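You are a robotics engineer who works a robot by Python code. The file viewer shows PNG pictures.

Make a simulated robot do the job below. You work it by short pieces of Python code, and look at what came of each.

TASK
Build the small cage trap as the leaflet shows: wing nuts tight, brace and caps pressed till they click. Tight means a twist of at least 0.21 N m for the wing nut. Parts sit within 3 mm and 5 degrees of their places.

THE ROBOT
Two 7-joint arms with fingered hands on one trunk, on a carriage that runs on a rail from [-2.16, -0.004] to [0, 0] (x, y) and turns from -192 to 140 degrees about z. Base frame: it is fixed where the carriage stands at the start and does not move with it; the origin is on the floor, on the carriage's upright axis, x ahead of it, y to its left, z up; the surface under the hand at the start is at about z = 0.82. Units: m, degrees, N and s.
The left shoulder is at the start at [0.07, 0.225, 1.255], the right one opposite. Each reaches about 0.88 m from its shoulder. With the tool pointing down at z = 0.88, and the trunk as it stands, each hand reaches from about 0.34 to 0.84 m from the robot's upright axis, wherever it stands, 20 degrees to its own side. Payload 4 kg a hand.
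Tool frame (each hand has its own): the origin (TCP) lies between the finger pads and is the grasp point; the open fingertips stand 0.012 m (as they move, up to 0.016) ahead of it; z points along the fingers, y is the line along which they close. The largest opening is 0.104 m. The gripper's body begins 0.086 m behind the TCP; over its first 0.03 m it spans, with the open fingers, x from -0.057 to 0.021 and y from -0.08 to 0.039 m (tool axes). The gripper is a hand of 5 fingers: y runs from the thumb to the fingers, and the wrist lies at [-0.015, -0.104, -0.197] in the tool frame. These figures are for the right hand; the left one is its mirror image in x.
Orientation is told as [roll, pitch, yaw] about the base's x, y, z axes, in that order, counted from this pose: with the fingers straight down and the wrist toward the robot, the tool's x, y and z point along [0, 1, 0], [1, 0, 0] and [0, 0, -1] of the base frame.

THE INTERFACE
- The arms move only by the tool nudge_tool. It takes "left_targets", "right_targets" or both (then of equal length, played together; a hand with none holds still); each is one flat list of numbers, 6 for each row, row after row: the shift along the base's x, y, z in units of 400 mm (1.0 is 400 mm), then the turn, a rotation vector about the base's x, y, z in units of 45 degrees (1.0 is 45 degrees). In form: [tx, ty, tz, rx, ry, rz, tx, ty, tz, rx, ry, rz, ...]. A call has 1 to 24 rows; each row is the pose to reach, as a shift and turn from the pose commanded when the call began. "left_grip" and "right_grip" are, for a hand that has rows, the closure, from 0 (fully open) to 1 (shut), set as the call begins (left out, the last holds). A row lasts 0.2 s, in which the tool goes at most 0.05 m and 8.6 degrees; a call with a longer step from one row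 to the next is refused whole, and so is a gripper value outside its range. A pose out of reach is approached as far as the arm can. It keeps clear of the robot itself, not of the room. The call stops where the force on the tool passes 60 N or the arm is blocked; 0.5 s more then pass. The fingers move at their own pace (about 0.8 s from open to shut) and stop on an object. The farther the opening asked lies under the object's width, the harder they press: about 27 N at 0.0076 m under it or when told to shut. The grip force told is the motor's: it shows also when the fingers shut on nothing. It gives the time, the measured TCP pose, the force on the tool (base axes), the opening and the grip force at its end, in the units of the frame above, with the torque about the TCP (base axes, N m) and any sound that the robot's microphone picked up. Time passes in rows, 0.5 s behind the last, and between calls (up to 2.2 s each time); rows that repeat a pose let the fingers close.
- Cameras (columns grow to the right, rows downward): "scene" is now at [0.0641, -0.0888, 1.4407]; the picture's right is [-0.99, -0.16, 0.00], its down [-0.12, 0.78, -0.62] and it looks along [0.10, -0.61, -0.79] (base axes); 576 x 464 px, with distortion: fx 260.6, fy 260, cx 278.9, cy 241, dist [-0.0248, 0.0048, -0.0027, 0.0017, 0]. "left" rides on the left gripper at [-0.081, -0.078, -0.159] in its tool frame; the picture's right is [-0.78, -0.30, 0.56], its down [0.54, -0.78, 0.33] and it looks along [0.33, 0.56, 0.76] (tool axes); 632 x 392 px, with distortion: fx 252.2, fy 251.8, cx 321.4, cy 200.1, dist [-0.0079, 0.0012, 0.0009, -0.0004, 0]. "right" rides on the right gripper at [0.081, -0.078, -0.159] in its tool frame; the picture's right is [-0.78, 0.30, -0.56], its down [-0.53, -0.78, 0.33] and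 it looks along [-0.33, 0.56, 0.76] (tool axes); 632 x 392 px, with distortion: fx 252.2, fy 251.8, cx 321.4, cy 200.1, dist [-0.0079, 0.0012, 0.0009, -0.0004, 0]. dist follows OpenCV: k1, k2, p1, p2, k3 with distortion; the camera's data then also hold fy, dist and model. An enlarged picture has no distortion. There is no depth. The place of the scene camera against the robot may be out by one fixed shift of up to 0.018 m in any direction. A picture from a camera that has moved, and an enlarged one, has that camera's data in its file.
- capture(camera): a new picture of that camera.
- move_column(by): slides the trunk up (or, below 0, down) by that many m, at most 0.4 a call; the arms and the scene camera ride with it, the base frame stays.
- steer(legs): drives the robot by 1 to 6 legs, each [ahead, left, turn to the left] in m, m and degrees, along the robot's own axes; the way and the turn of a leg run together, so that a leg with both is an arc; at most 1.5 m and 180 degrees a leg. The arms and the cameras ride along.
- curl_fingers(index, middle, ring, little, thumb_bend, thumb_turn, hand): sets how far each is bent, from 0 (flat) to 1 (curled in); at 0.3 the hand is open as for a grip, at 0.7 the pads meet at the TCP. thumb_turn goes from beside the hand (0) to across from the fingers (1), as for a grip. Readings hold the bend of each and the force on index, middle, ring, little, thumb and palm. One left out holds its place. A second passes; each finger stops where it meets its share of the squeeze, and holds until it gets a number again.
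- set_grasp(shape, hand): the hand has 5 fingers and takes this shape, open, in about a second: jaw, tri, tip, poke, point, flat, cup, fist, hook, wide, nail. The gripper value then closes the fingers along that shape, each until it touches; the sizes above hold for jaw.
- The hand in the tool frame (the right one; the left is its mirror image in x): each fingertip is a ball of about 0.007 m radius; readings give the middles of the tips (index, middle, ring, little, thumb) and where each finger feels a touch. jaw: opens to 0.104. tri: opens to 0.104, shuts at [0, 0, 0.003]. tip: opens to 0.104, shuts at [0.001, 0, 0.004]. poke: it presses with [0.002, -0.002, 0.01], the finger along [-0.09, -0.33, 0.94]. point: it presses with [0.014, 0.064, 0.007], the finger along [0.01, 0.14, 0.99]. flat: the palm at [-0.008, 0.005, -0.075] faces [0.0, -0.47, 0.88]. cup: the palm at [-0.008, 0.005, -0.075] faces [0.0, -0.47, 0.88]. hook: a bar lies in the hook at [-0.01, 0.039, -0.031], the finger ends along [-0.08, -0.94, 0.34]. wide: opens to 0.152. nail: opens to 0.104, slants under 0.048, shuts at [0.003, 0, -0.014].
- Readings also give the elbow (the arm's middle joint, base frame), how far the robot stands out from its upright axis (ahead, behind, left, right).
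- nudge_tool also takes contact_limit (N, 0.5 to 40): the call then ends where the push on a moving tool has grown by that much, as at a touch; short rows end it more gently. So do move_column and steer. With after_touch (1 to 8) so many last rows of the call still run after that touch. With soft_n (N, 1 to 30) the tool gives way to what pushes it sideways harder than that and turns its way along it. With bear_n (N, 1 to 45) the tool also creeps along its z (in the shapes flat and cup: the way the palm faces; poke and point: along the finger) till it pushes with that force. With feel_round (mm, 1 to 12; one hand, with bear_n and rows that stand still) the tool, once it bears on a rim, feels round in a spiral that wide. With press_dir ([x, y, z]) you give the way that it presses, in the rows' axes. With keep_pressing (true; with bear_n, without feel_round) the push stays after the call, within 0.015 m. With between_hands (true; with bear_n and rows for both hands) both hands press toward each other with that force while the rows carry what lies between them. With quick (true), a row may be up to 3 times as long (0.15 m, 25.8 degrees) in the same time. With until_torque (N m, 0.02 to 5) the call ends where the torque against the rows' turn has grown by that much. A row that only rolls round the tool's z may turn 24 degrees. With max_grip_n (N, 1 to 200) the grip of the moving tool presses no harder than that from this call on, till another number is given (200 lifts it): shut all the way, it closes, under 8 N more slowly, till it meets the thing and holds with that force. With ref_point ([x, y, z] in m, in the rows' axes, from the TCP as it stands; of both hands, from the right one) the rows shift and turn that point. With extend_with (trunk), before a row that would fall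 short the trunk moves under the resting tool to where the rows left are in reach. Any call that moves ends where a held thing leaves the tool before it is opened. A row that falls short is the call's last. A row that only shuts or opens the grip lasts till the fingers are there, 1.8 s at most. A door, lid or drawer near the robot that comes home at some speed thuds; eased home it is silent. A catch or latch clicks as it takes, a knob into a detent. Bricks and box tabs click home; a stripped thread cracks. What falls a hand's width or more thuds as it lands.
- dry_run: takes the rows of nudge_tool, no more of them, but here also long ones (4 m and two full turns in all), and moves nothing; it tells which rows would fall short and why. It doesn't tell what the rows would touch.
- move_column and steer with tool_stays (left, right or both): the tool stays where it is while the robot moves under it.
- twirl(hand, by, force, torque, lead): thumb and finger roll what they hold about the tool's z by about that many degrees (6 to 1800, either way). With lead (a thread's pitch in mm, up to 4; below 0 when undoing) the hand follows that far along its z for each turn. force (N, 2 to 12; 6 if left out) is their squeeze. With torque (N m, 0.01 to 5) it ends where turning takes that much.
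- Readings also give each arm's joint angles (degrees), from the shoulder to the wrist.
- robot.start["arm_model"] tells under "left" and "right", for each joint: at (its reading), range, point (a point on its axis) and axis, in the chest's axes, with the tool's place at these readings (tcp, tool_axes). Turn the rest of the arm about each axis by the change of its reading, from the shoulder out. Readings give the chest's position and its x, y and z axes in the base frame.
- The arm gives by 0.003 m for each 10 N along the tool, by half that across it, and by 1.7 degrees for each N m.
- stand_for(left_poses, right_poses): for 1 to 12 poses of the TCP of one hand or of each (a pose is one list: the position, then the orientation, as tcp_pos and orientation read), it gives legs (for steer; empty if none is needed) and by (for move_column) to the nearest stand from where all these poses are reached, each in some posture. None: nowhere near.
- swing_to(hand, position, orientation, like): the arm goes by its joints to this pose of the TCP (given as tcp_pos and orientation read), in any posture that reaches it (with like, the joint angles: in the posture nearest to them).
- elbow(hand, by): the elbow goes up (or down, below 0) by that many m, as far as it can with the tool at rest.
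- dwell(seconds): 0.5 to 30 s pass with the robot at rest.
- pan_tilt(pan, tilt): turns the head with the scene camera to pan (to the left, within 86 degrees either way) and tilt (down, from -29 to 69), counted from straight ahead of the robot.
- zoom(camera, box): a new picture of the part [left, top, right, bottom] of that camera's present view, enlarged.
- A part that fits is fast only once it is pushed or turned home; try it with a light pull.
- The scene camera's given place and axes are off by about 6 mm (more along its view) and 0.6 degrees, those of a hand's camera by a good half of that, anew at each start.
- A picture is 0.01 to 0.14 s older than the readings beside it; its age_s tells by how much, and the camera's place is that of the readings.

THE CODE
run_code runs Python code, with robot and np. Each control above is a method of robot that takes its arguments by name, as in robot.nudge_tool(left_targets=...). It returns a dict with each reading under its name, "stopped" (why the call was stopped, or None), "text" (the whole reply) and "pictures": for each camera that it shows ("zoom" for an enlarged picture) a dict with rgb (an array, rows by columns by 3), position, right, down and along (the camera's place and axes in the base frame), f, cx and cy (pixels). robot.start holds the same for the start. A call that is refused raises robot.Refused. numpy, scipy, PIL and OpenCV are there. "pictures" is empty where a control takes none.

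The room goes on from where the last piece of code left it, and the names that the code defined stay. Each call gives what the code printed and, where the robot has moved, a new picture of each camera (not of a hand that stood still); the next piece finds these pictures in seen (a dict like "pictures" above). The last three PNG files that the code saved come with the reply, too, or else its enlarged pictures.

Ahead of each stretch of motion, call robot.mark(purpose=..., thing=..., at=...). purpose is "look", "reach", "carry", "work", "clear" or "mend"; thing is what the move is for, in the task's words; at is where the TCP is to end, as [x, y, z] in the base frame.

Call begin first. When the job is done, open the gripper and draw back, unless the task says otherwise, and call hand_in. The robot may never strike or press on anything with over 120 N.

Request:
begin()

```text
The code runs in /workdir/runs/start0.
time_s: 0.0
left_tcp_pos: [0.6257, -0.0131, 1.1812]
left_orientation: [0.1, 0.0, 0.1]
left_contact_force: [0.4, 0.1, 0.2]
left_torque: [0.01, -0.02, 0.0]
left_gripper_width: 0.1033
left_gripper_force: 0.1
left_shape: jaw
left_bend: [0.3, 0.3, 0.3, 0.3, 0.3, 0.97]
left_finger forces: [0.1, 0.0, 0.0, 0.0, 0.1, 0.0]
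left_fingertips: [[-0.0053, 0.0582, 0.0033], [0.0108, 0.059, 0.0039], [0.0277, 0.0604, -0.0002], [0.0428, 0.0572, -0.0194], [0.0001, -0.0592, 0.0014]]
left_joint angles: [93.6, 13.3, -73.7, 84.0, 56.9, -93.2, 65.0]
left_elbow: [0.4038, 0.2878, 1.2823]
right_tcp_pos: [0.2291, -0.7032, 1.0743]
right_orientation: [0.0, 0.0, 0.0]
right_contact_force: [0.9, 0.5, -0.6]
right_torque: [-0.03, 0.0, 0.0]
right_gripper_width: 0.1037
right_gripper_force: 0.0
right_shape: jaw
right_bend: [0.3, 0.3, 0.3, 0.3, 0.3, 0.97]
right_finger forces: [0.0, 0.1, 0.1, 0.0, 0.0, 0.0]
right_fingertips: [[0.0062, 0.0574, 0.0027], [-0.0113, 0.0592, 0.0049], [-0.0281, 0.0589, -0.0002], [-0.043, 0.0571, -0.0197], [-0.0004, -0.0592, 0.0012]]
right_joint angles: [31.2, 131.3, -80.7, 89.8, -1.9, 41.2, 97.5]
right_elbow: [-0.0374, -0.4952, 1.4367]
trunk travel left (down, up): [-0.75, 0.19]
robot x, y, heading: [-0.0022, -0.0001, -0.1]
stands out: [0.701, 2.381, 0.356, 0.766]
chest position: [0.0003, -0.0, 1.2544]
chest axes: [[1.0, 0.0, 0.0], [0.0, 1.0, 0.0], [0.0, 0.0, 1.0]]
head pan, tilt: [-81.0, 51.9]
at 0 s; pictures: scene, right, left
```

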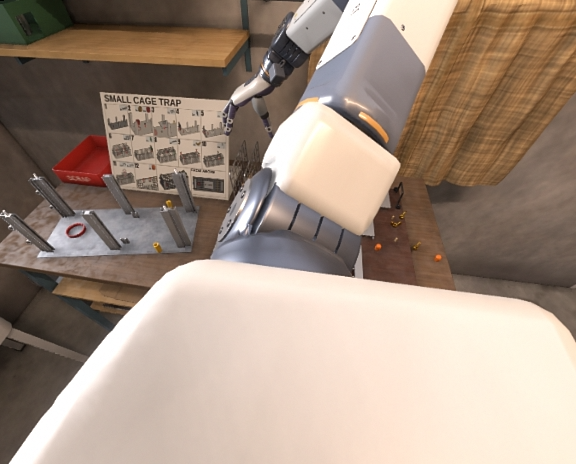

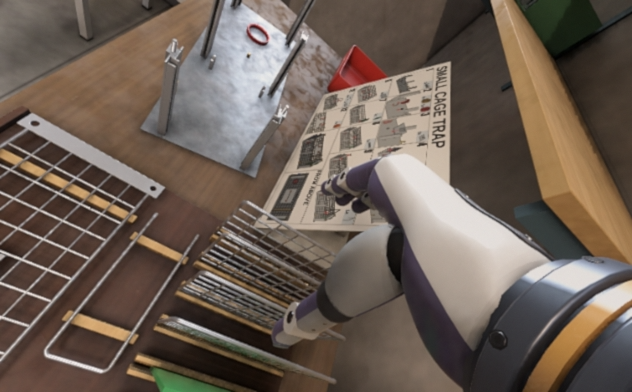

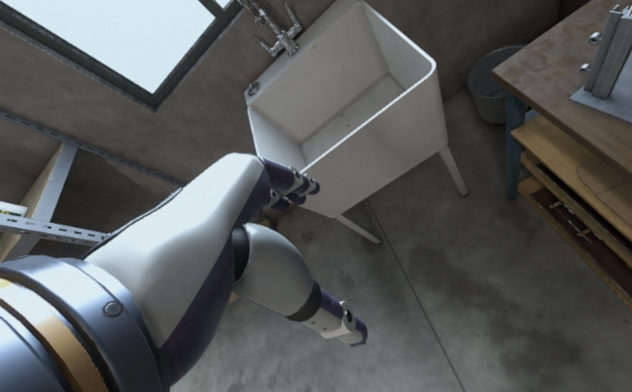

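```python
r=robot.zoom(camera="scene", box=[95,85,240,205])
print(r['text'])
print(robot.start.keys())
print(robot.start['arm_model'])
for k,v in robot.start['pictures'].items():
    print(k,{a:b for a,b in v.items() if a!='rgb'}, v['rgb'].shape)
```

```text
3.76 times; it has an f, cx and cy of its own
dict_keys(['stopped', 'text', 'time_s', 'left_tcp_pos', 'left_orientation', 'left_contact_force', 'left_torque', 'left_gripper_width', 'left_gripper_force', 'left_shape', 'left_bend', 'left_finger forces', 'left_fingertips', 'left_joint angles', 'left_elbow', 'right_tcp_pos', 'right_orientation', 'right_contact_force', 'right_torque', 'right_gripper_width', 'right_gripper_force', 'right_shape', 'right_bend', 'right_finger forces', 'right_fingertips', 'right_joint angles', 'right_elbow', 'trunk travel left (down, up)', 'robot x, y, heading', 'stands out', 'chest position', 'chest axes', 'head pan, tilt', 'pictures', 'arm_model'])
{'left': {'at': [93.57, 13.32, -73.65, 83.96, 56.92, -93.24, 64.99], 'range': [[-66.0, 170.0], [-23.0, 147.0], [-147.0, 147.0], [2.0, 144.0], [-164.0, 164.0], [-115.0, 115.0], [-172.0, 172.0]], 'point': [[0.07, 0.155, 0.0], [0.07, 0.225, 0.0], [0.169, 0.2485, 0.0062], [0.4042, 0.2846, 0.0265], [0.4543, 0.1986, 0.0578], [0.5205, 0.0018, 0.1229], [0.5536, 0.0018, 0.079]], 'axis': [[0.0, -1.0, 0.0], [-0.0623, 0.0, 0.9981], [-0.9712, -0.2303, -0.0606], [0.1245, -0.2738, -0.9537], [-0.3042, 0.9043, -0.2994], [-0.7234, -0.4238, -0.545], [-0.6015, -0.0005, 0.7988]], 'slides': [False, False, False, False, False, False, False], 'tcp': [0.6249, -0.0132, -0.0744], 'tool_axes': [[-0.0012, 1.0, -0.0003], [1.0, 0.0012, -0.0003], [-0.0003, -0.0003, -1.0]]}, 'right': {'at': [31.21, 131.26, -80.68, 89.78, -1.88, 41.24, 97.54], 'range': [[-66.0, 170.0], [-23.0, 147.0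], [-147.0, 147.0], [2.0, 144.0], [-164.0, 164.0], [-115.0, 115.0], [-172.0, 172.0]], 'point': [[0.07, -0.155, 0.0], [0.07, -0.225, 0.0], [0.0351, -0.3017, 0.0575], [-0.0358, -0.4936, 0.1808], [0.0108, -0.5755, 0.1359], [0.1243, -0.7178, 0.0166], [0.1573, -0.7178, -0.0273]], 'axis': [[0.0, -1.0, 0.0], [-0.8553, 0.0, -0.5182], [-0.3417, -0.7517, 0.564], [0.7809, 0.1068, 0.6155], [0.5215, -0.6537, -0.5484], [0.7918, 0.1313, 0.5966], [0.6018, -0.0001, -0.7986]], 'slides': [False, False, False, False, False, False, False], 'tcp': [0.2287, -0.7028, -0.1806], 'tool_axes': [[0.0001, 1.0, -0.0001], [1.0, -0.0001, 0.0], [0.0, -0.0001, -1.0]]}}
scene {'position': array([ 0.0641, -0.0888,  1.4407]), 'right': array([-0.9877, -0.1561,  0.    ]), 'down': array([-0.1229,  0.7776, -0.6167]), 'along': array([ 0.0962, -0.6091, -0.7872]), 'f': 260.6, 'cx': 278.9, 'cy': 241.0, 'fy': 260.0, 'dist': array([-0.0248,  0.0048, -0.0027,  0.0017,  0.    ]), 'model': 'radial', 'age_s': 0.047} (464, 576, 3)
right {'position': array([ 0.1496, -0.6217,  1.2328]), 'right': array([ 0.2958, -0.7757,  0.5574]), 'down': array([-0.777 , -0.5349, -0.3319]), 'along': array([ 0.5556, -0.335 , -0.7609]), 'f': 252.2, 'cx': 321.4, 'cy': 200.1, 'fy': 251.8, 'dist': array([-0.0079,  0.0012,  0.0009, -0.0004,  0.    ]), 'model': 'radial', 'age_s': 0.044} (392, 632, 3)
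left {'position': array([ 0.5472, -0.0936,  1.3386]), 'right': array([-0.2951, -0.7766, -0.5565]), 'down': array([-0.7783,  0.5333, -0.3315]), 'along': array([ 0.5543,  0.3353, -0.7618]), 'f': 252.2, 'cx': 321.4, 'cy': 200.1, 'fy': 251.8, 'dist': array([-0.0079,  0.0012,  0.0009, -0.0004,  0.    ]), 'model': 'radial', 'age_s': 0.049} (392, 632, 3)
at 0 s; pictures: 002_zoom.png
```

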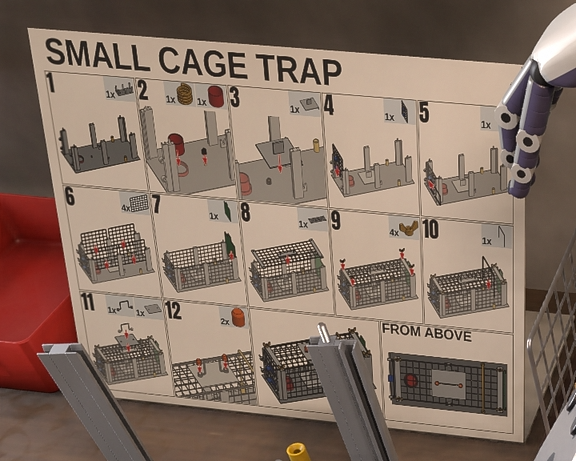

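```python
from PIL import Image
import cv2
def save(img,name,scale=1.0):
    im=Image.fromarray(np.asarray(img).astype(np.uint8))
    if scale!=1: im=im.resize((int(im.width*scale),int(im.height*scale)),Image.LANCZOS)
    im.save(name)
def Z(cam,box,name=None,scale=1.0):
    r=robot.zoom(camera=cam,box=list(box))
    p=r['pictures']['zoom']
    if name: save(p['rgb'],name,scale)
    return p
p=Z('scene',[102,98,172,154],'a.png',2)
p=Z('scene',[160,100,230,156],'b.png',2)
p=Z('scene',[105,145,175,201],'c.png',2)
print(p['rgb'].shape,p['f'])
```

```text
(461, 576, 3) 2085.4
at 0 s; pictures: a.png, b.png, c.png
```

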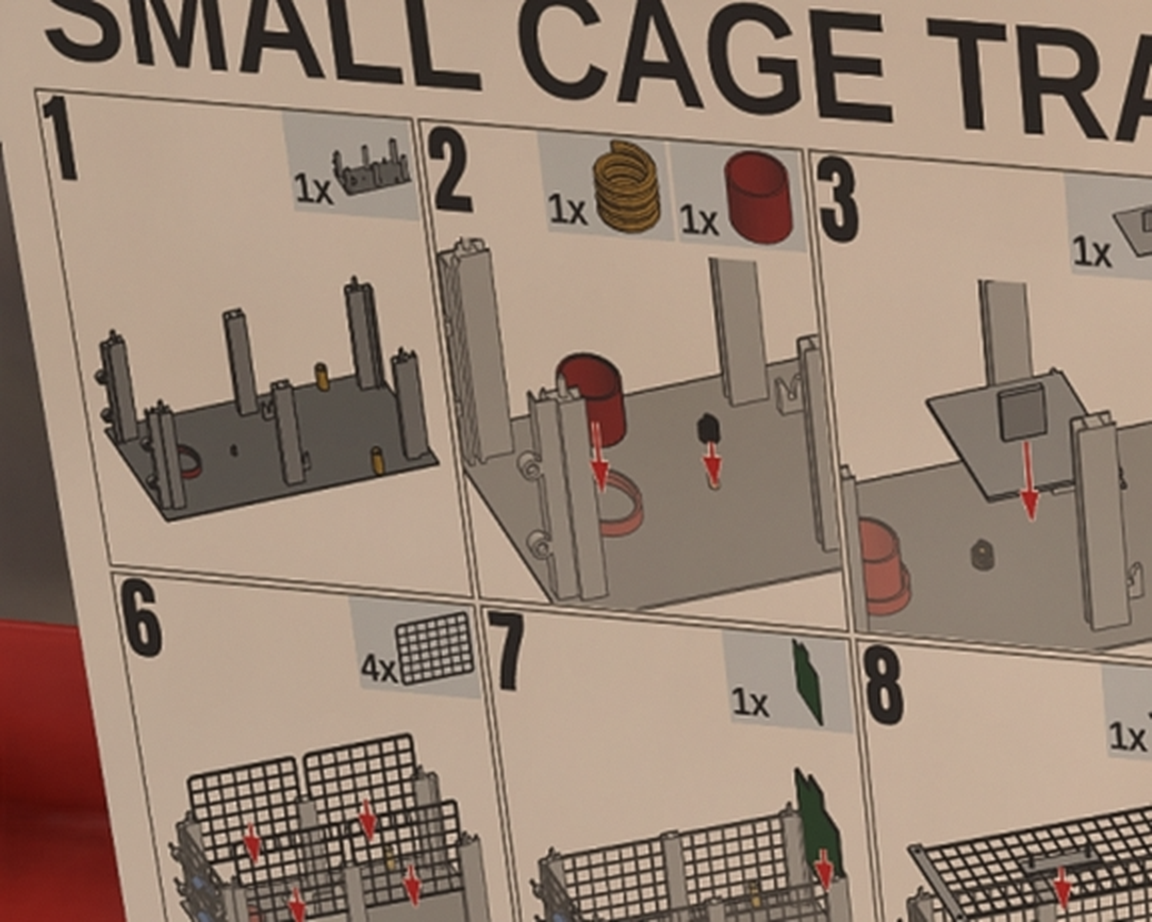

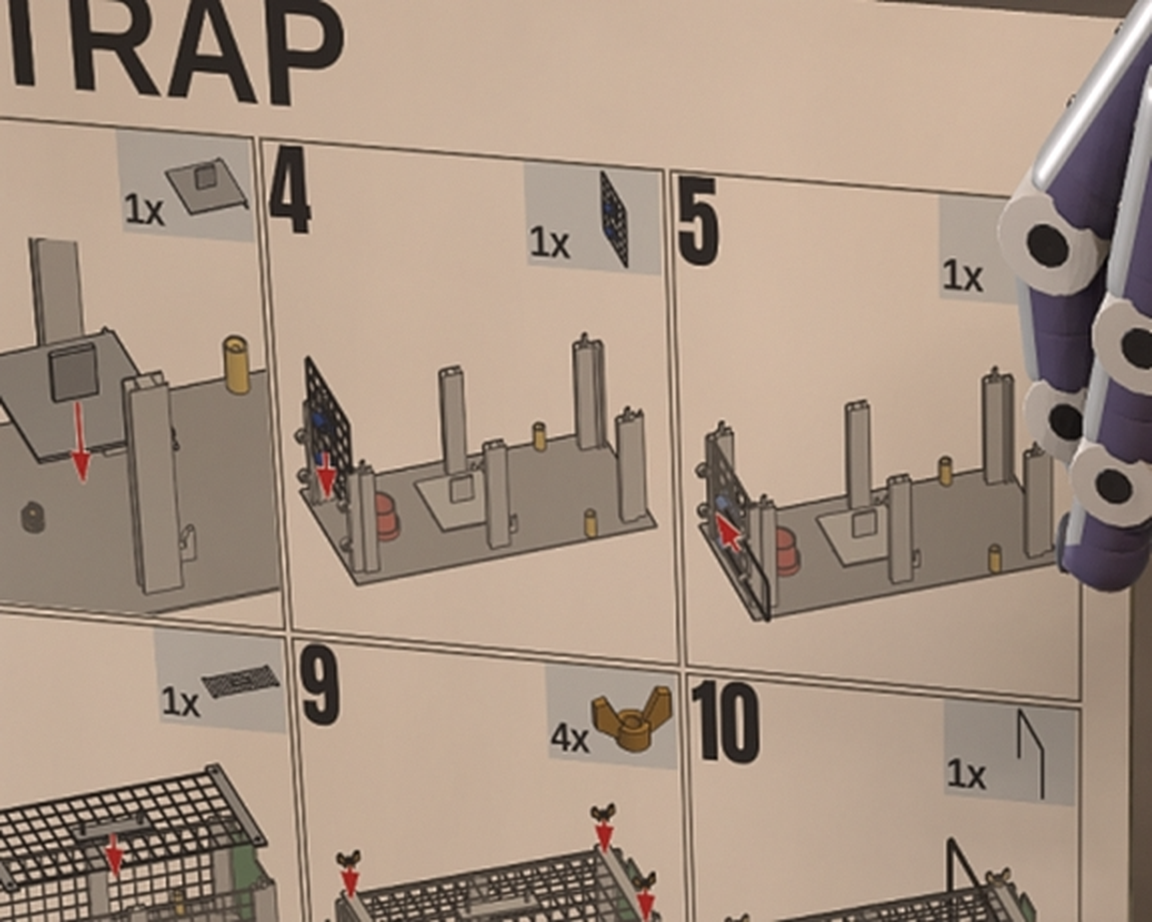

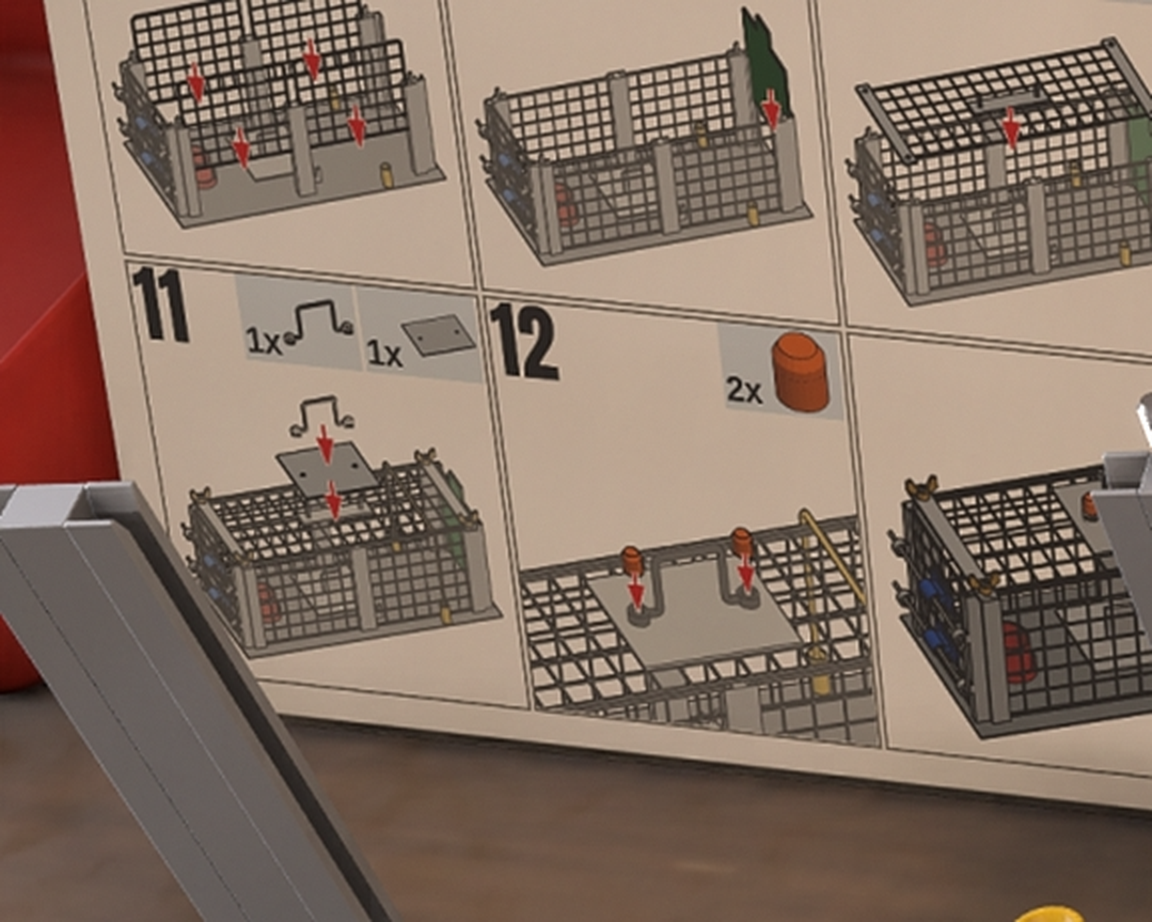

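```python
p=Z('scene',[160,148,230,204],'a.png',2)
p=Z('scene',[0,160,210,290],'b.png',2)
p=Z('scene',[350,170,460,290],'c.png',2)
```

```text
at 0 s; pictures: a.png, b.png, c.png
```

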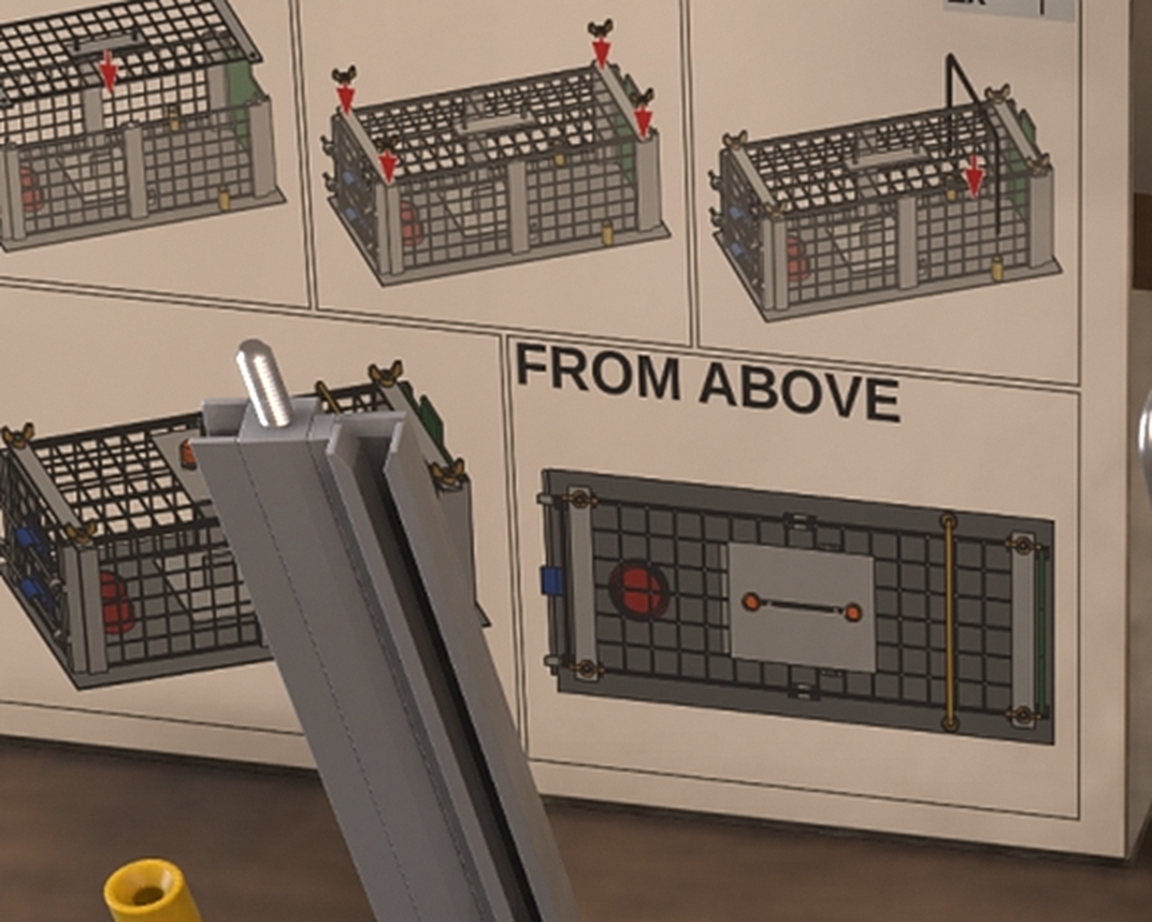

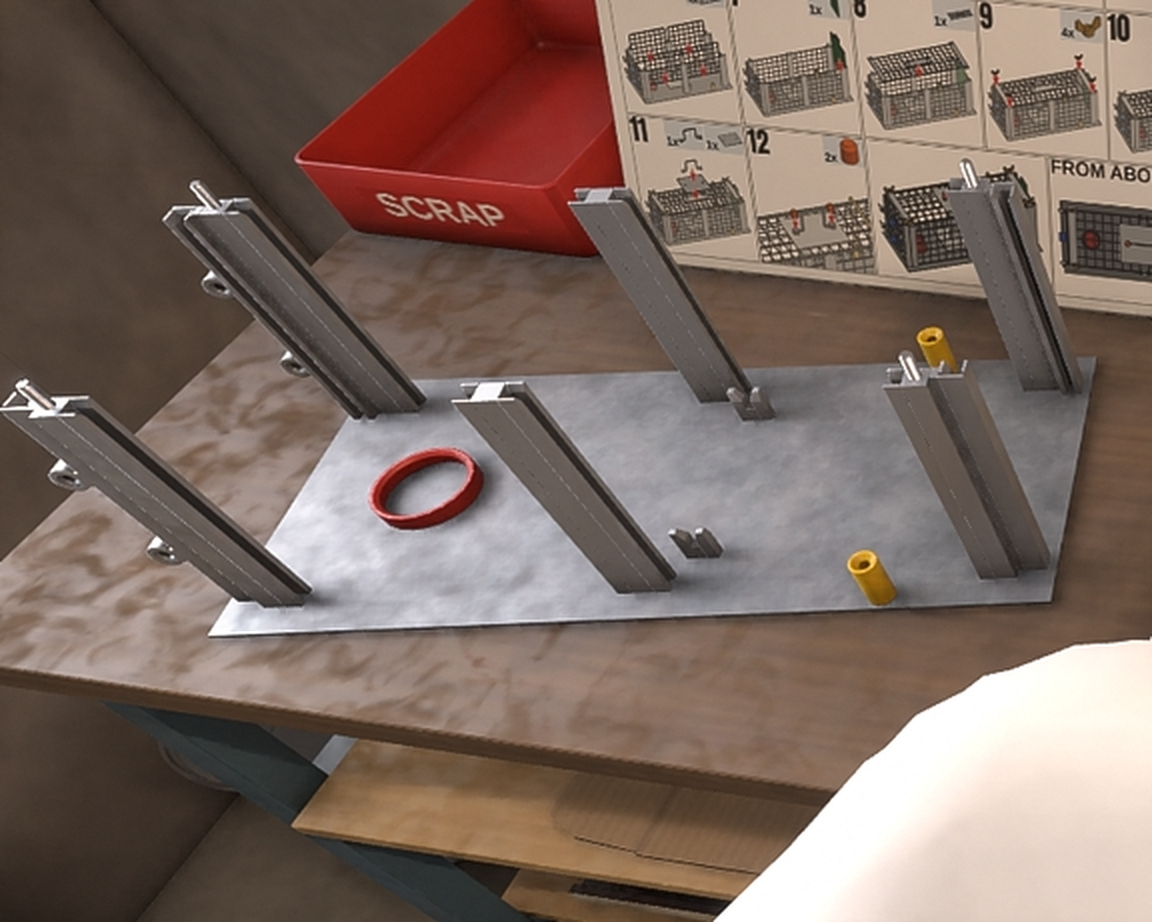

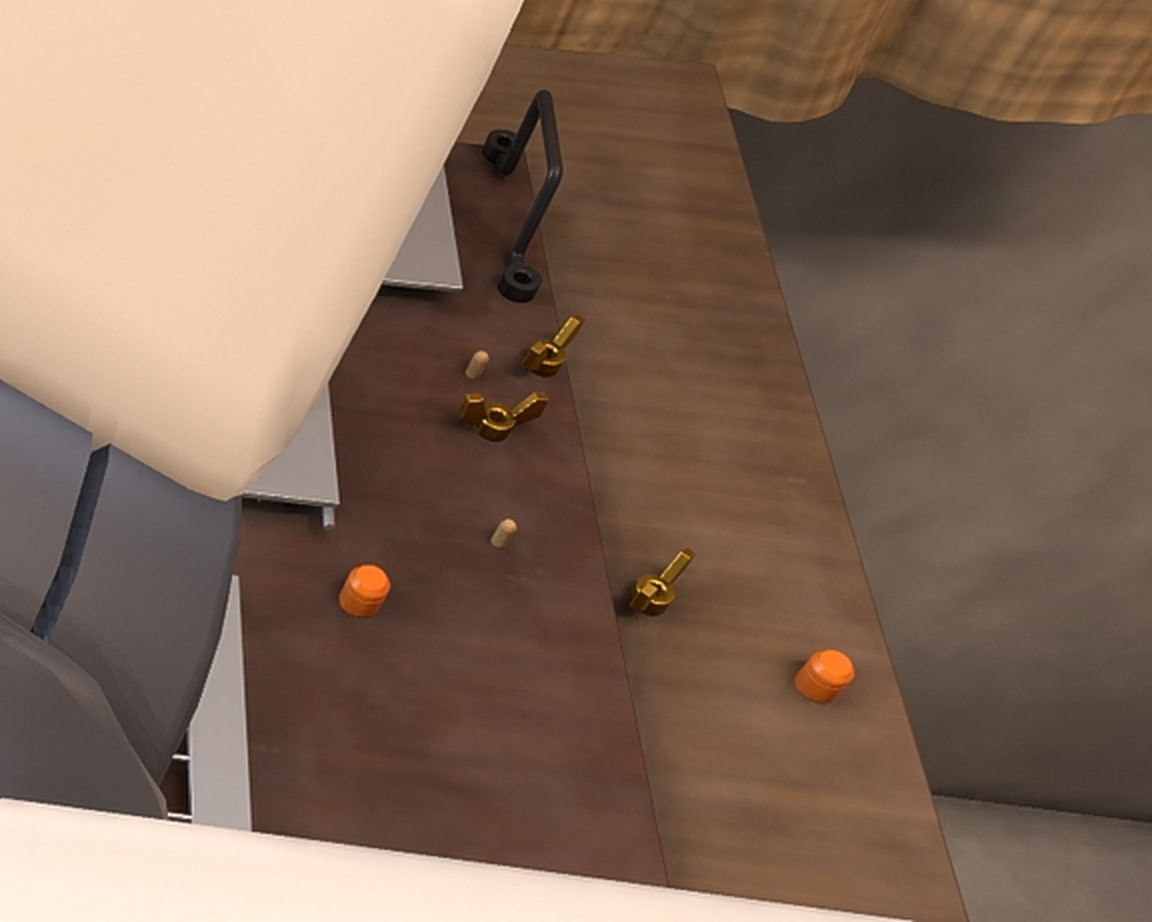

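```python
save(robot.start['pictures']['right']['rgb'],'a.png',2)
p=Z('right',[0,180,340,392],'b.png',2)
p=Z('right',[255,55,455,235],'c.png',2)
```

```text
at 0 s; pictures: a.png, b.png, c.png
```

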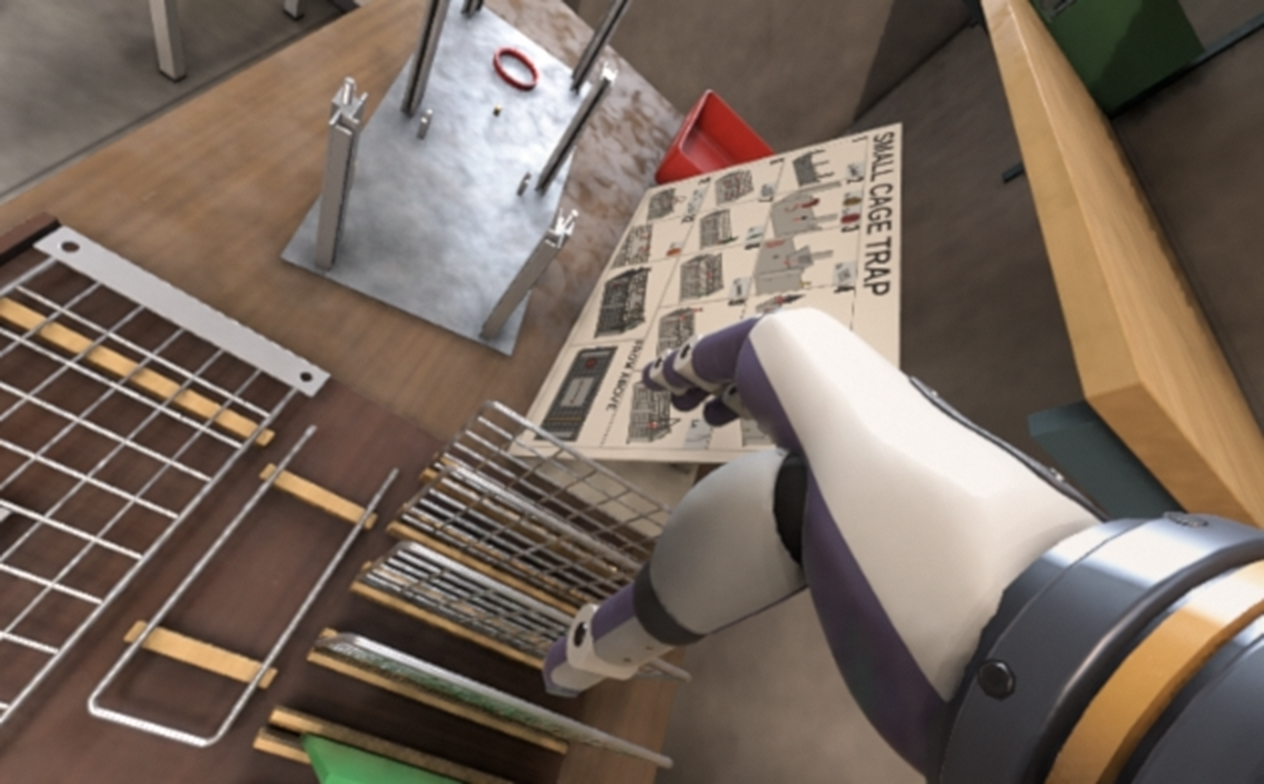

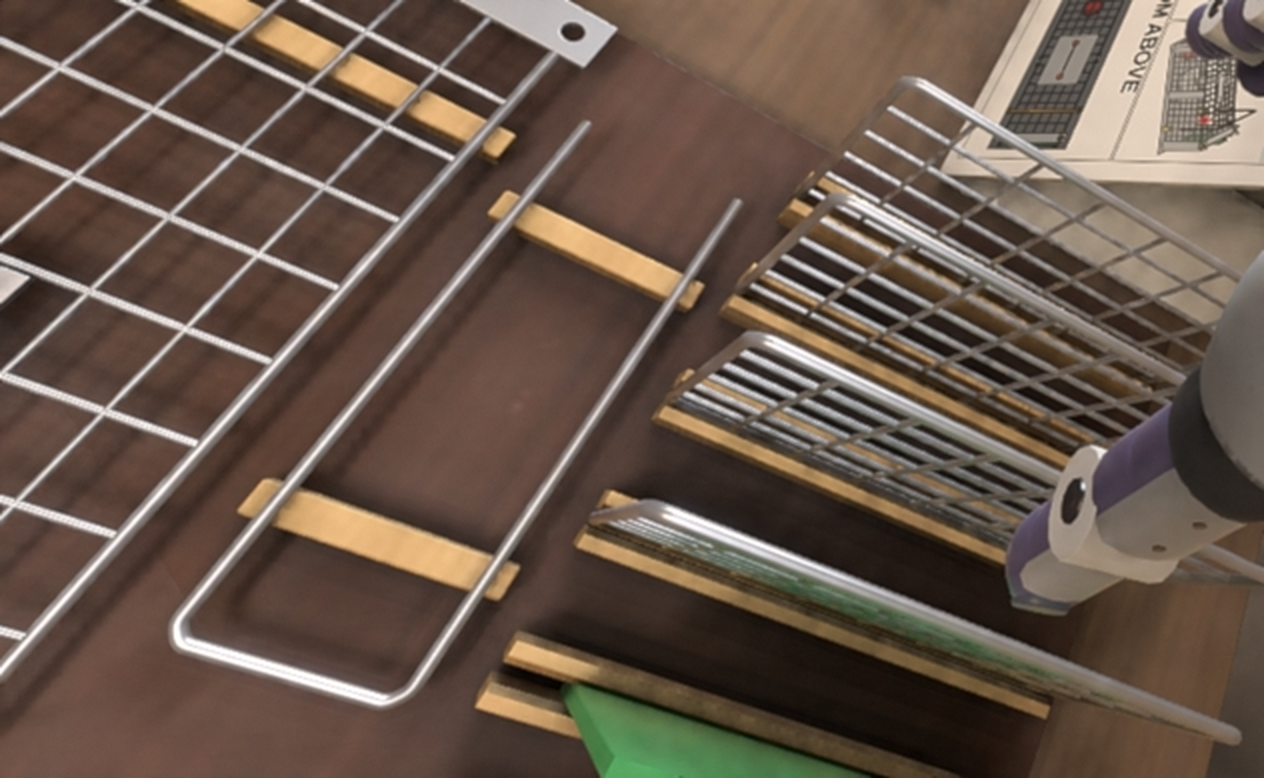

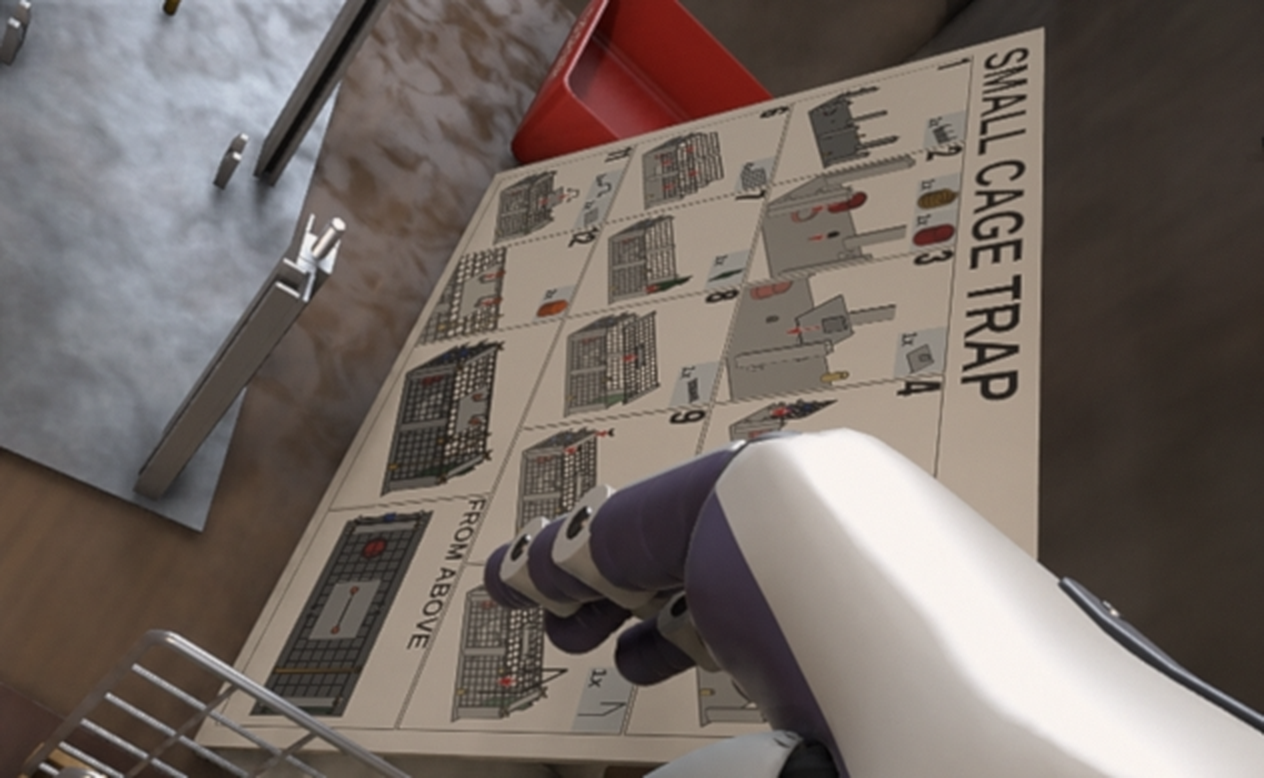

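```python
from scipy.spatial.transform import Rotation as Rot
np.set_printoptions(precision=4,suppress=True,linewidth=160)
def ray(p,u,v):
    f=p['f'];fy=p.get('fy',f)
    if p.get('dist') is not None and np.any(p.get('dist')):
        K=np.array([[f,0,p['cx']],[0,fy,p['cy']],[0,0,1.]])
        x,y=cv2.undistortPoints(np.array([[[u,v]]],float),K,np.array(p['dist'],float))[0,0]
    else:
        x=(u-p['cx'])/f;y=(v-p['cy'])/fy
    d=np.array(p['along'])+x*np.array(p['right'])+y*np.array(p['down'])
    return np.array(p['position'],float),d/np.linalg.norm(d)
def onz(p,u,v,z):
    o,d=ray(p,u,v); return o+d*(z-o[2])/d[2]
def proj(p,X):
    X=np.atleast_2d(np.array(X,float))-np.array(p['position'])
    c=np.stack([X@np.array(p['right']),X@np.array(p['down']),X@np.array(p['along'])],1)
    f=p['f'];fy=p.get('fy',f)
    K=np.array([[f,0,p['cx']],[0,fy,p['cy']],[0,0,1.]])
    d=np.array(p['dist'],float) if p.get('dist') is not None else np.zeros(5)
    return cv2.projectPoints(c,np.zeros(3),np.zeros(3),K,d)[0][:,0]
def tri(obs):
    A=np.zeros((3,3));b=np.zeros(3);R=[]
    for p,u,v in obs:
        o,d=ray(p,u,v);M=np.eye(3)-np.outer(d,d);A+=M;b+=M@o;R.append((o,M))
    X=np.linalg.solve(A,b)
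    return X,[round(float(np.linalg.norm(M@(X-o))),4) for o,M in R]
S0=robot.start['pictures']['scene'];R0=robot.start['pictures']['right'];L0=robot.start['pictures']['left']
pb=Z('scene',[0,160,210,290])
print(pb.keys())
print('plate corners')
for uv in [(208,636),(1052,601),(1096,357)]:
    print(onz(pb,uv[0]/2,uv[1]/2,0.82))
print(tri([(pb,1052/2,601/2),(R0,282/2,258/2)]),tri([(pb,1096/2,357/2),(R0,511/2,353/2)]))
print('stud',tri([(pb,905/2,353/2),(R0,350/2,80/2)]),tri([(pb,965/2,162/2),(R0,574/2,212/2)]))
print('ring',tri([(pb,427/2,485/2),(R0,516/2,66/2)]))
for n,uv in dict(cap1=(378,247),cap2=(438,258),tablecorner=(423,178),tl=(453,290),front=(0,264),front2=(150,287),leafl=(110,190),leafr=(228,200),scrap=(62,182)).items():
    print(n,onz(S0,*uv,0.82))
print('shelf',tri([(S0,247,35),(R0,545,197)]), tri([(S0,229,68),(R0,545,197)]))
```

```text
dict_keys(['position', 'right', 'down', 'along', 'f', 'cx', 'cy', 'age_s', 'rgb'])
plate corners
[ 0.8339 -0.3938  0.82  ]
[ 0.388 -0.488  0.82 ]
[ 0.4298 -0.6764  0.82  ]
(array([ 0.3728, -0.479 ,  0.8297]), [0.009, 0.009]) (array([ 0.4124, -0.66  ,  0.8321]), [0.0089, 0.0089])
stud (array([ 0.4037, -0.4935,  0.9939]), [0.0095, 0.0095]) (array([ 0.4351, -0.633 ,  0.9925]), [0.0092, 0.0092])
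ring (array([ 0.7525, -0.4935,  0.8347]), [0.0103, 0.0103])
cap1 [-0.1549 -0.5923  0.82  ]
cap2 [-0.3245 -0.578   0.82  ]
tablecorner [-0.3471 -0.9498  0.82  ]
tl [-0.3424 -0.4763  0.82  ]
front [ 0.9258 -0.3558  0.82  ]
front2 [ 0.4566 -0.3596  0.82  ]
leafl [ 0.7812 -0.7042  0.82  ]
leafr [ 0.342  -0.7197  0.82  ]
scrap [ 0.9891 -0.7178  0.82  ]
shelf (array([ 0.2353, -0.7351,  1.2438]), [0.0385, 0.0385]) (array([ 0.3132, -0.8253,  1.1854]), [0.0043, 0.0043])
at 0 s; pictures: 011_zoom.png
```

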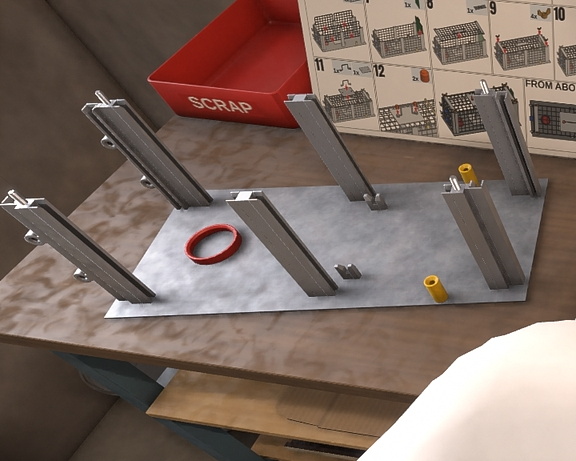

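```python
import time
AM=robot.start['arm_model']
R_REF=np.array([[0,1,0],[1,0,0],[0,0,-1.]]).T  # columns tool x,y,z
def ori2R(o): return Rot.from_euler('xyz',o,degrees=True).as_matrix()@R_REF
def R2ori(R): return Rot.from_matrix(R@R_REF.T).as_euler('xyz',degrees=True)
def Rz(a): return Rot.from_euler('z',a,degrees=True).as_matrix()
def Rax(ax,a):
    ax=np.array(ax,float);return Rot.from_rotvec(ax/np.linalg.norm(ax)*np.radians(a)).as_matrix()
_AM={h:dict(at=np.array(AM[h]['at']),pt=np.array(AM[h]['point']),ax=np.array(AM[h]['axis'])/np.linalg.norm(AM[h]['axis'],axis=1)[:,None],tcp=np.array(AM[h]['tcp']),R=np.array(AM[h]['tool_axes']).T,rng=np.array(AM[h]['range'],float)) for h in('left','right')}
def rod(a,t):
    K=np.array([[0,-a[2],a[1]],[a[2],0,-a[0]],[-a[1],a[0],0]]);return np.eye(3)+np.sin(t)*K+(1-np.cos(t))*K@K
def fk(h,q,full=False):
    m=_AM[h];R=np.eye(3);t=np.zeros(3);P=[];A=[]
    for i in range(7):
        P.append(R@m['pt'][i]+t);A.append(R@m['ax'][i])
        Ri=rod(m['ax'][i],np.radians(q[i]-m['at'][i]));ti=m['pt'][i]-Ri@m['pt'][i]
        t=R@ti+t;R=R@Ri
    p=R@m['tcp']+t;Rt=R@m['R']
    return (p,Rt,np.array(P),np.array(A)) if full else (p,Rt)
def ik(h,p,R,q0,iters=150,center=0.02):
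    m=_AM[h];q=np.array(q0,float);lo=m['rng'][:,0]+2;hi=m['rng'][:,1]-2;mid=(lo+hi)/2
    for it in range(iters):
        pp,RR,P,A=fk(h,q,True)
        e=np.r_[p-pp,0.25*Rot.from_matrix(R@RR.T).as_rotvec()]
        J=np.vstack([np.cross(A,pp-P).T,0.25*A.T])
        W=np.ones(7)
        for k in range(2):
            Jw=J*W;Ji=Jw.T@np.linalg.inv(Jw@Jw.T+1e-4*np.eye(6))
            dq=np.degrees(Ji@e)*W
            if it<iters-25:
                g=-center*((q-mid)/(hi-lo)*2)**5*200
                dq+=((np.eye(7)-Ji@Jw)@g)*W
            bad=((q<=lo+1e-6)&(dq<0))|((q>=hi-1e-6)&(dq>0))
            if not bad.any():break
            W[bad]=0
        s=np.abs(dq).max()
        if s>12:dq*=12/s
        q=np.clip(q+dq,lo,hi)
        if it>20 and s<0.01 and np.linalg.norm(e)<2e-4:break
    pp,RR=fk(h,q)
    return q,np.linalg.norm(p-pp),np.degrees(np.linalg.norm(Rot.from_matrix(R@RR.T).as_rotvec()))
for h in('left','right'):
    q=robot.start[h+'_joint angles'];p,R,P,A=fk(h,q,True);print(p,R2ori(R),np.linalg.norm(P[3]-P[1]),np.linalg.norm(P[5]-P[3]))
    p,R,P,A=fk(h,[0,0,0,0,0,0,0],True);print(P,A,p,R)
for n,uv in dict(rn=(24,385),rf=(197,185),fn=(905,353),ff=(965,162)).items():
    X=onz(pb,uv[0]/2,uv[1]/2,0.993);print(n,X,np.hypot(*X[:2]))
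print([m for m in dir(robot) if not m.startswith('_')])
```

```text
[ 0.6248 -0.0136 -0.0743] [ 0.0087 -0.0473  0.0058] 0.3405055785340082 0.3206157993060785
[[ 0.07    0.155   0.    ]
 [ 0.07    0.225   0.    ]
 [ 0.07    0.225  -0.1019]
 [ 0.0901  0.225  -0.3399]
 [ 0.07    0.225  -0.4423]
 [ 0.0699  0.225  -0.6599]
 [ 0.0699  0.225  -0.7149]] [[ 0.     -1.      0.    ]
 [ 1.      0.      0.    ]
 [-0.      0.0001  1.    ]
 [-0.0001 -1.      0.    ]
 [ 0.0001 -0.      1.    ]
 [-0.0001 -1.     -0.0001]
 [ 0.0002 -0.      1.    ]] [ 0.0346  0.21   -0.8803] [[ 0.0001  0.7985 -0.602 ]
 [ 1.     -0.      0.0001]
 [ 0.     -0.602  -0.7985]]
[ 0.2284 -0.703  -0.1805] [-0.0837  0.035  -0.0064] 0.3406291836962907 0.32071683706180504
[[ 0.07   -0.155   0.    ]
 [ 0.07   -0.225   0.    ]
 [ 0.0699 -0.225  -0.102 ]
 [ 0.0899 -0.225  -0.34  ]
 [ 0.07   -0.225  -0.4425]
 [ 0.0699 -0.225  -0.6601]
 [ 0.0699 -0.2249 -0.7151]] [[ 0.     -1.      0.    ]
 [-1.      0.     -0.    ]
 [ 0.      0.     -1.    ]
 [-0.     -1.     -0.    ]
 [-0.      0.0002 -1.    ]
 [-0.     -1.     -0.0001]
 [ 0.0001  0.     -1.    ]] [ 0.0347 -0.2099 -0.8805] [[ 0.0001  0.7987 -0.6018]
 [ 1.     -0.0001  0.0001]
 [-0.     -0.6018 -0.7987]]
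rn [ 0.8035 -0.4191  0.993 ] 0.9062041793679363
rf [ 0.8333 -0.5614  0.993 ] 1.0047932069891983
fn [ 0.4164 -0.5013  0.993 ] 0.651657081317972
ff [ 0.4465 -0.6422  0.993 ] 0.782154246303918
['Refused', 'start']
at 0 s; pictures: none, as the robot has not moved
```

```python
robot.mark(purpose="look",thing="parts of the cage trap",at=[0.47,-0.41,1.18])
r=robot.steer(legs=[[0,0,-40]])
print(r['text'])
r=robot.pan_tilt(pan=-36,tilt=48)
print(r['text'])
```

```text
time_s: 2.4
left_tcp_pos: [0.4703, -0.4103, 1.1796]
left_orientation: [0.0, -0.1, -39.9]
left_contact_force: [1.6, -0.9, -0.1]
left_torque: [-0.02, 0.04, 0.01]
left_gripper_width: 0.1033
left_gripper_force: 0.0
left_shape: jaw
left_bend: [0.3, 0.3, 0.3, 0.3, 0.3, 0.97]
left_finger forces: [0.1, 0.0, 0.0, 0.0, 0.1, 0.0]
left_fingertips: [[-0.0053, 0.0582, 0.0033], [0.0108, 0.059, 0.0039], [0.0277, 0.0604, -0.0002], [0.0428, 0.0572, -0.0194], [0.0001, -0.0592, 0.0014]]
left_joint angles: [93.6, 13.3, -73.7, 84.0, 56.9, -93.3, 65.0]
left_elbow: [0.4903, -0.0394, 1.2815]
right_tcp_pos: [-0.2744, -0.6854, 1.0744]
right_orientation: [0.0, 0.1, -39.9]
right_contact_force: [-0.1, 0.6, -0.1]
right_torque: [-0.01, 0.0, 0.0]
right_gripper_width: 0.1037
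right_gripper_force: 0.1
right_shape: jaw
right_bend: [0.3, 0.3, 0.3, 0.3, 0.3, 0.97]
right_finger forces: [0.0, 0.1, 0.1, 0.1, 0.0, 0.1]
right_fingertips: [[0.0062, 0.0574, 0.0027], [-0.0113, 0.0592, 0.0049], [-0.0281, 0.0589, -0.0002], [-0.043, 0.0571, -0.0197], [-0.0004, -0.0592, 0.0012]]
right_joint angles: [31.2, 131.3, -80.7, 89.8, -1.9, 41.2, 97.5]
right_elbow: [-0.344, -0.3558, 1.4353]
trunk travel left (down, up): [-0.75, 0.19]
robot x, y, heading: [-0.0004, 0.0021, -40.0]
stands out: [0.701, 1.904, 0.356, 1.628]
chest position: [0.0006, 0.0006, 1.2543]
chest axes: [[0.7668, -0.6419, -0.0003], [0.6419, 0.7668, -0.0004], [0.0005, 0.0001, 1.0]]
head pan, tilt: [-81.0, 51.9]
time_s: 3.9
left_tcp_pos: [0.4707, -0.4112, 1.1806]
left_orientation: [0.0, -0.1, -39.9]
left_contact_force: [0.2, -0.6, 0.3]
left_torque: [-0.01, -0.02, -0.02]
left_gripper_width: 0.1033
left_gripper_force: 0.1
left_shape: jaw
left_bend: [0.3, 0.3, 0.3, 0.3, 0.3, 0.97]
left_finger forces: [0.1, 0.1, 0.1, 0.0, 0.0, 0.0]
left_fingertips: [[-0.0053, 0.0582, 0.0033], [0.0108, 0.059, 0.0039], [0.0277, 0.0604, -0.0002], [0.0428, 0.0572, -0.0194], [0.0001, -0.0592, 0.0014]]
left_joint angles: [93.6, 13.3, -73.7, 84.0, 56.9, -93.2, 65.0]
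left_elbow: [0.4903, -0.0394, 1.2815]
right_tcp_pos: [-0.2767, -0.6848, 1.0742]
right_orientation: [0.0, 0.0, -40.0]
right_contact_force: [0.2, 0.9, 0.2]
right_torque: [0.0, 0.01, -0.03]
right_gripper_width: 0.1037
right_gripper_force: 0.0
right_shape: jaw
right_bend: [0.3, 0.3, 0.3, 0.3, 0.3, 0.97]
right_finger forces: [0.1, 0.1, 0.1, 0.0, 0.0, 0.0]
right_fingertips: [[0.0062, 0.0574, 0.0027], [-0.0113, 0.0592, 0.0049], [-0.0281, 0.0589, -0.0002], [-0.043, 0.0571, -0.0197], [-0.0004, -0.0592, 0.0012]]
right_joint angles: [31.2, 131.3, -80.7, 89.8, -1.9, 41.2, 97.5]
right_elbow: [-0.3426, -0.3543, 1.4355]
trunk travel left (down, up): [-0.75, 0.19]
robot x, y, heading: [-0.0004, 0.0021, -40.1]
stands out: [0.701, 1.903, 0.356, 1.629]
chest position: [0.0008, 0.0003, 1.2546]
chest axes: [[0.7665, -0.6423, 0.0], [0.6423, 0.7665, 0.0], [0.0, 0.0, 1.0]]
head pan, tilt: [-36.0, 48.0]
at 4 s; pictures: scene, right, left
```

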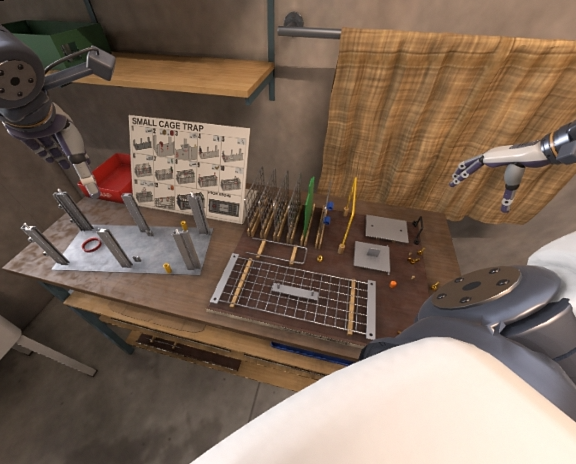

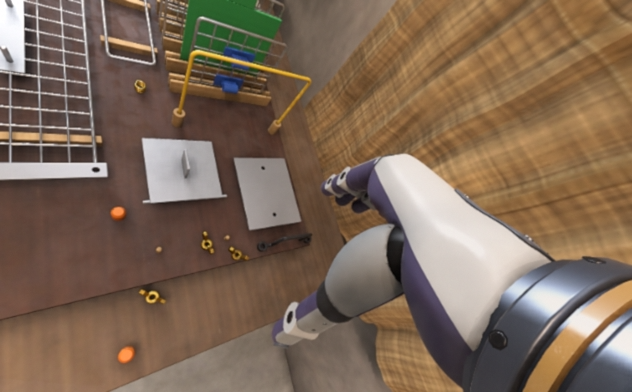

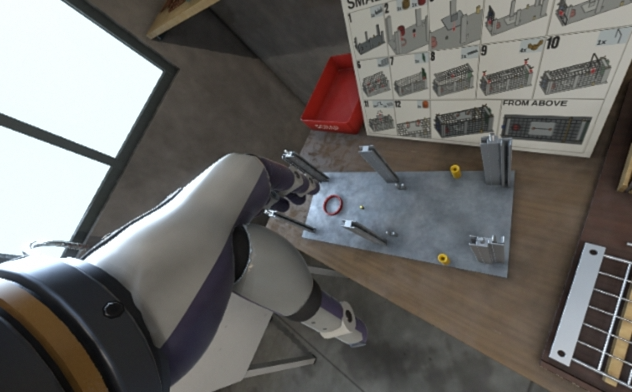

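```python
S1,L1,R1=seen['scene'],seen['left'],seen['right']
s1a=Z('scene',[235,165,365,269],'a.png',2)
s1b=Z('scene',[340,205,450,293],'b.png',2)
s1c=Z('scene',[200,235,450,365],'c.png',2)
```

```text
at 4 s; pictures: a.png, b.png, c.png
```

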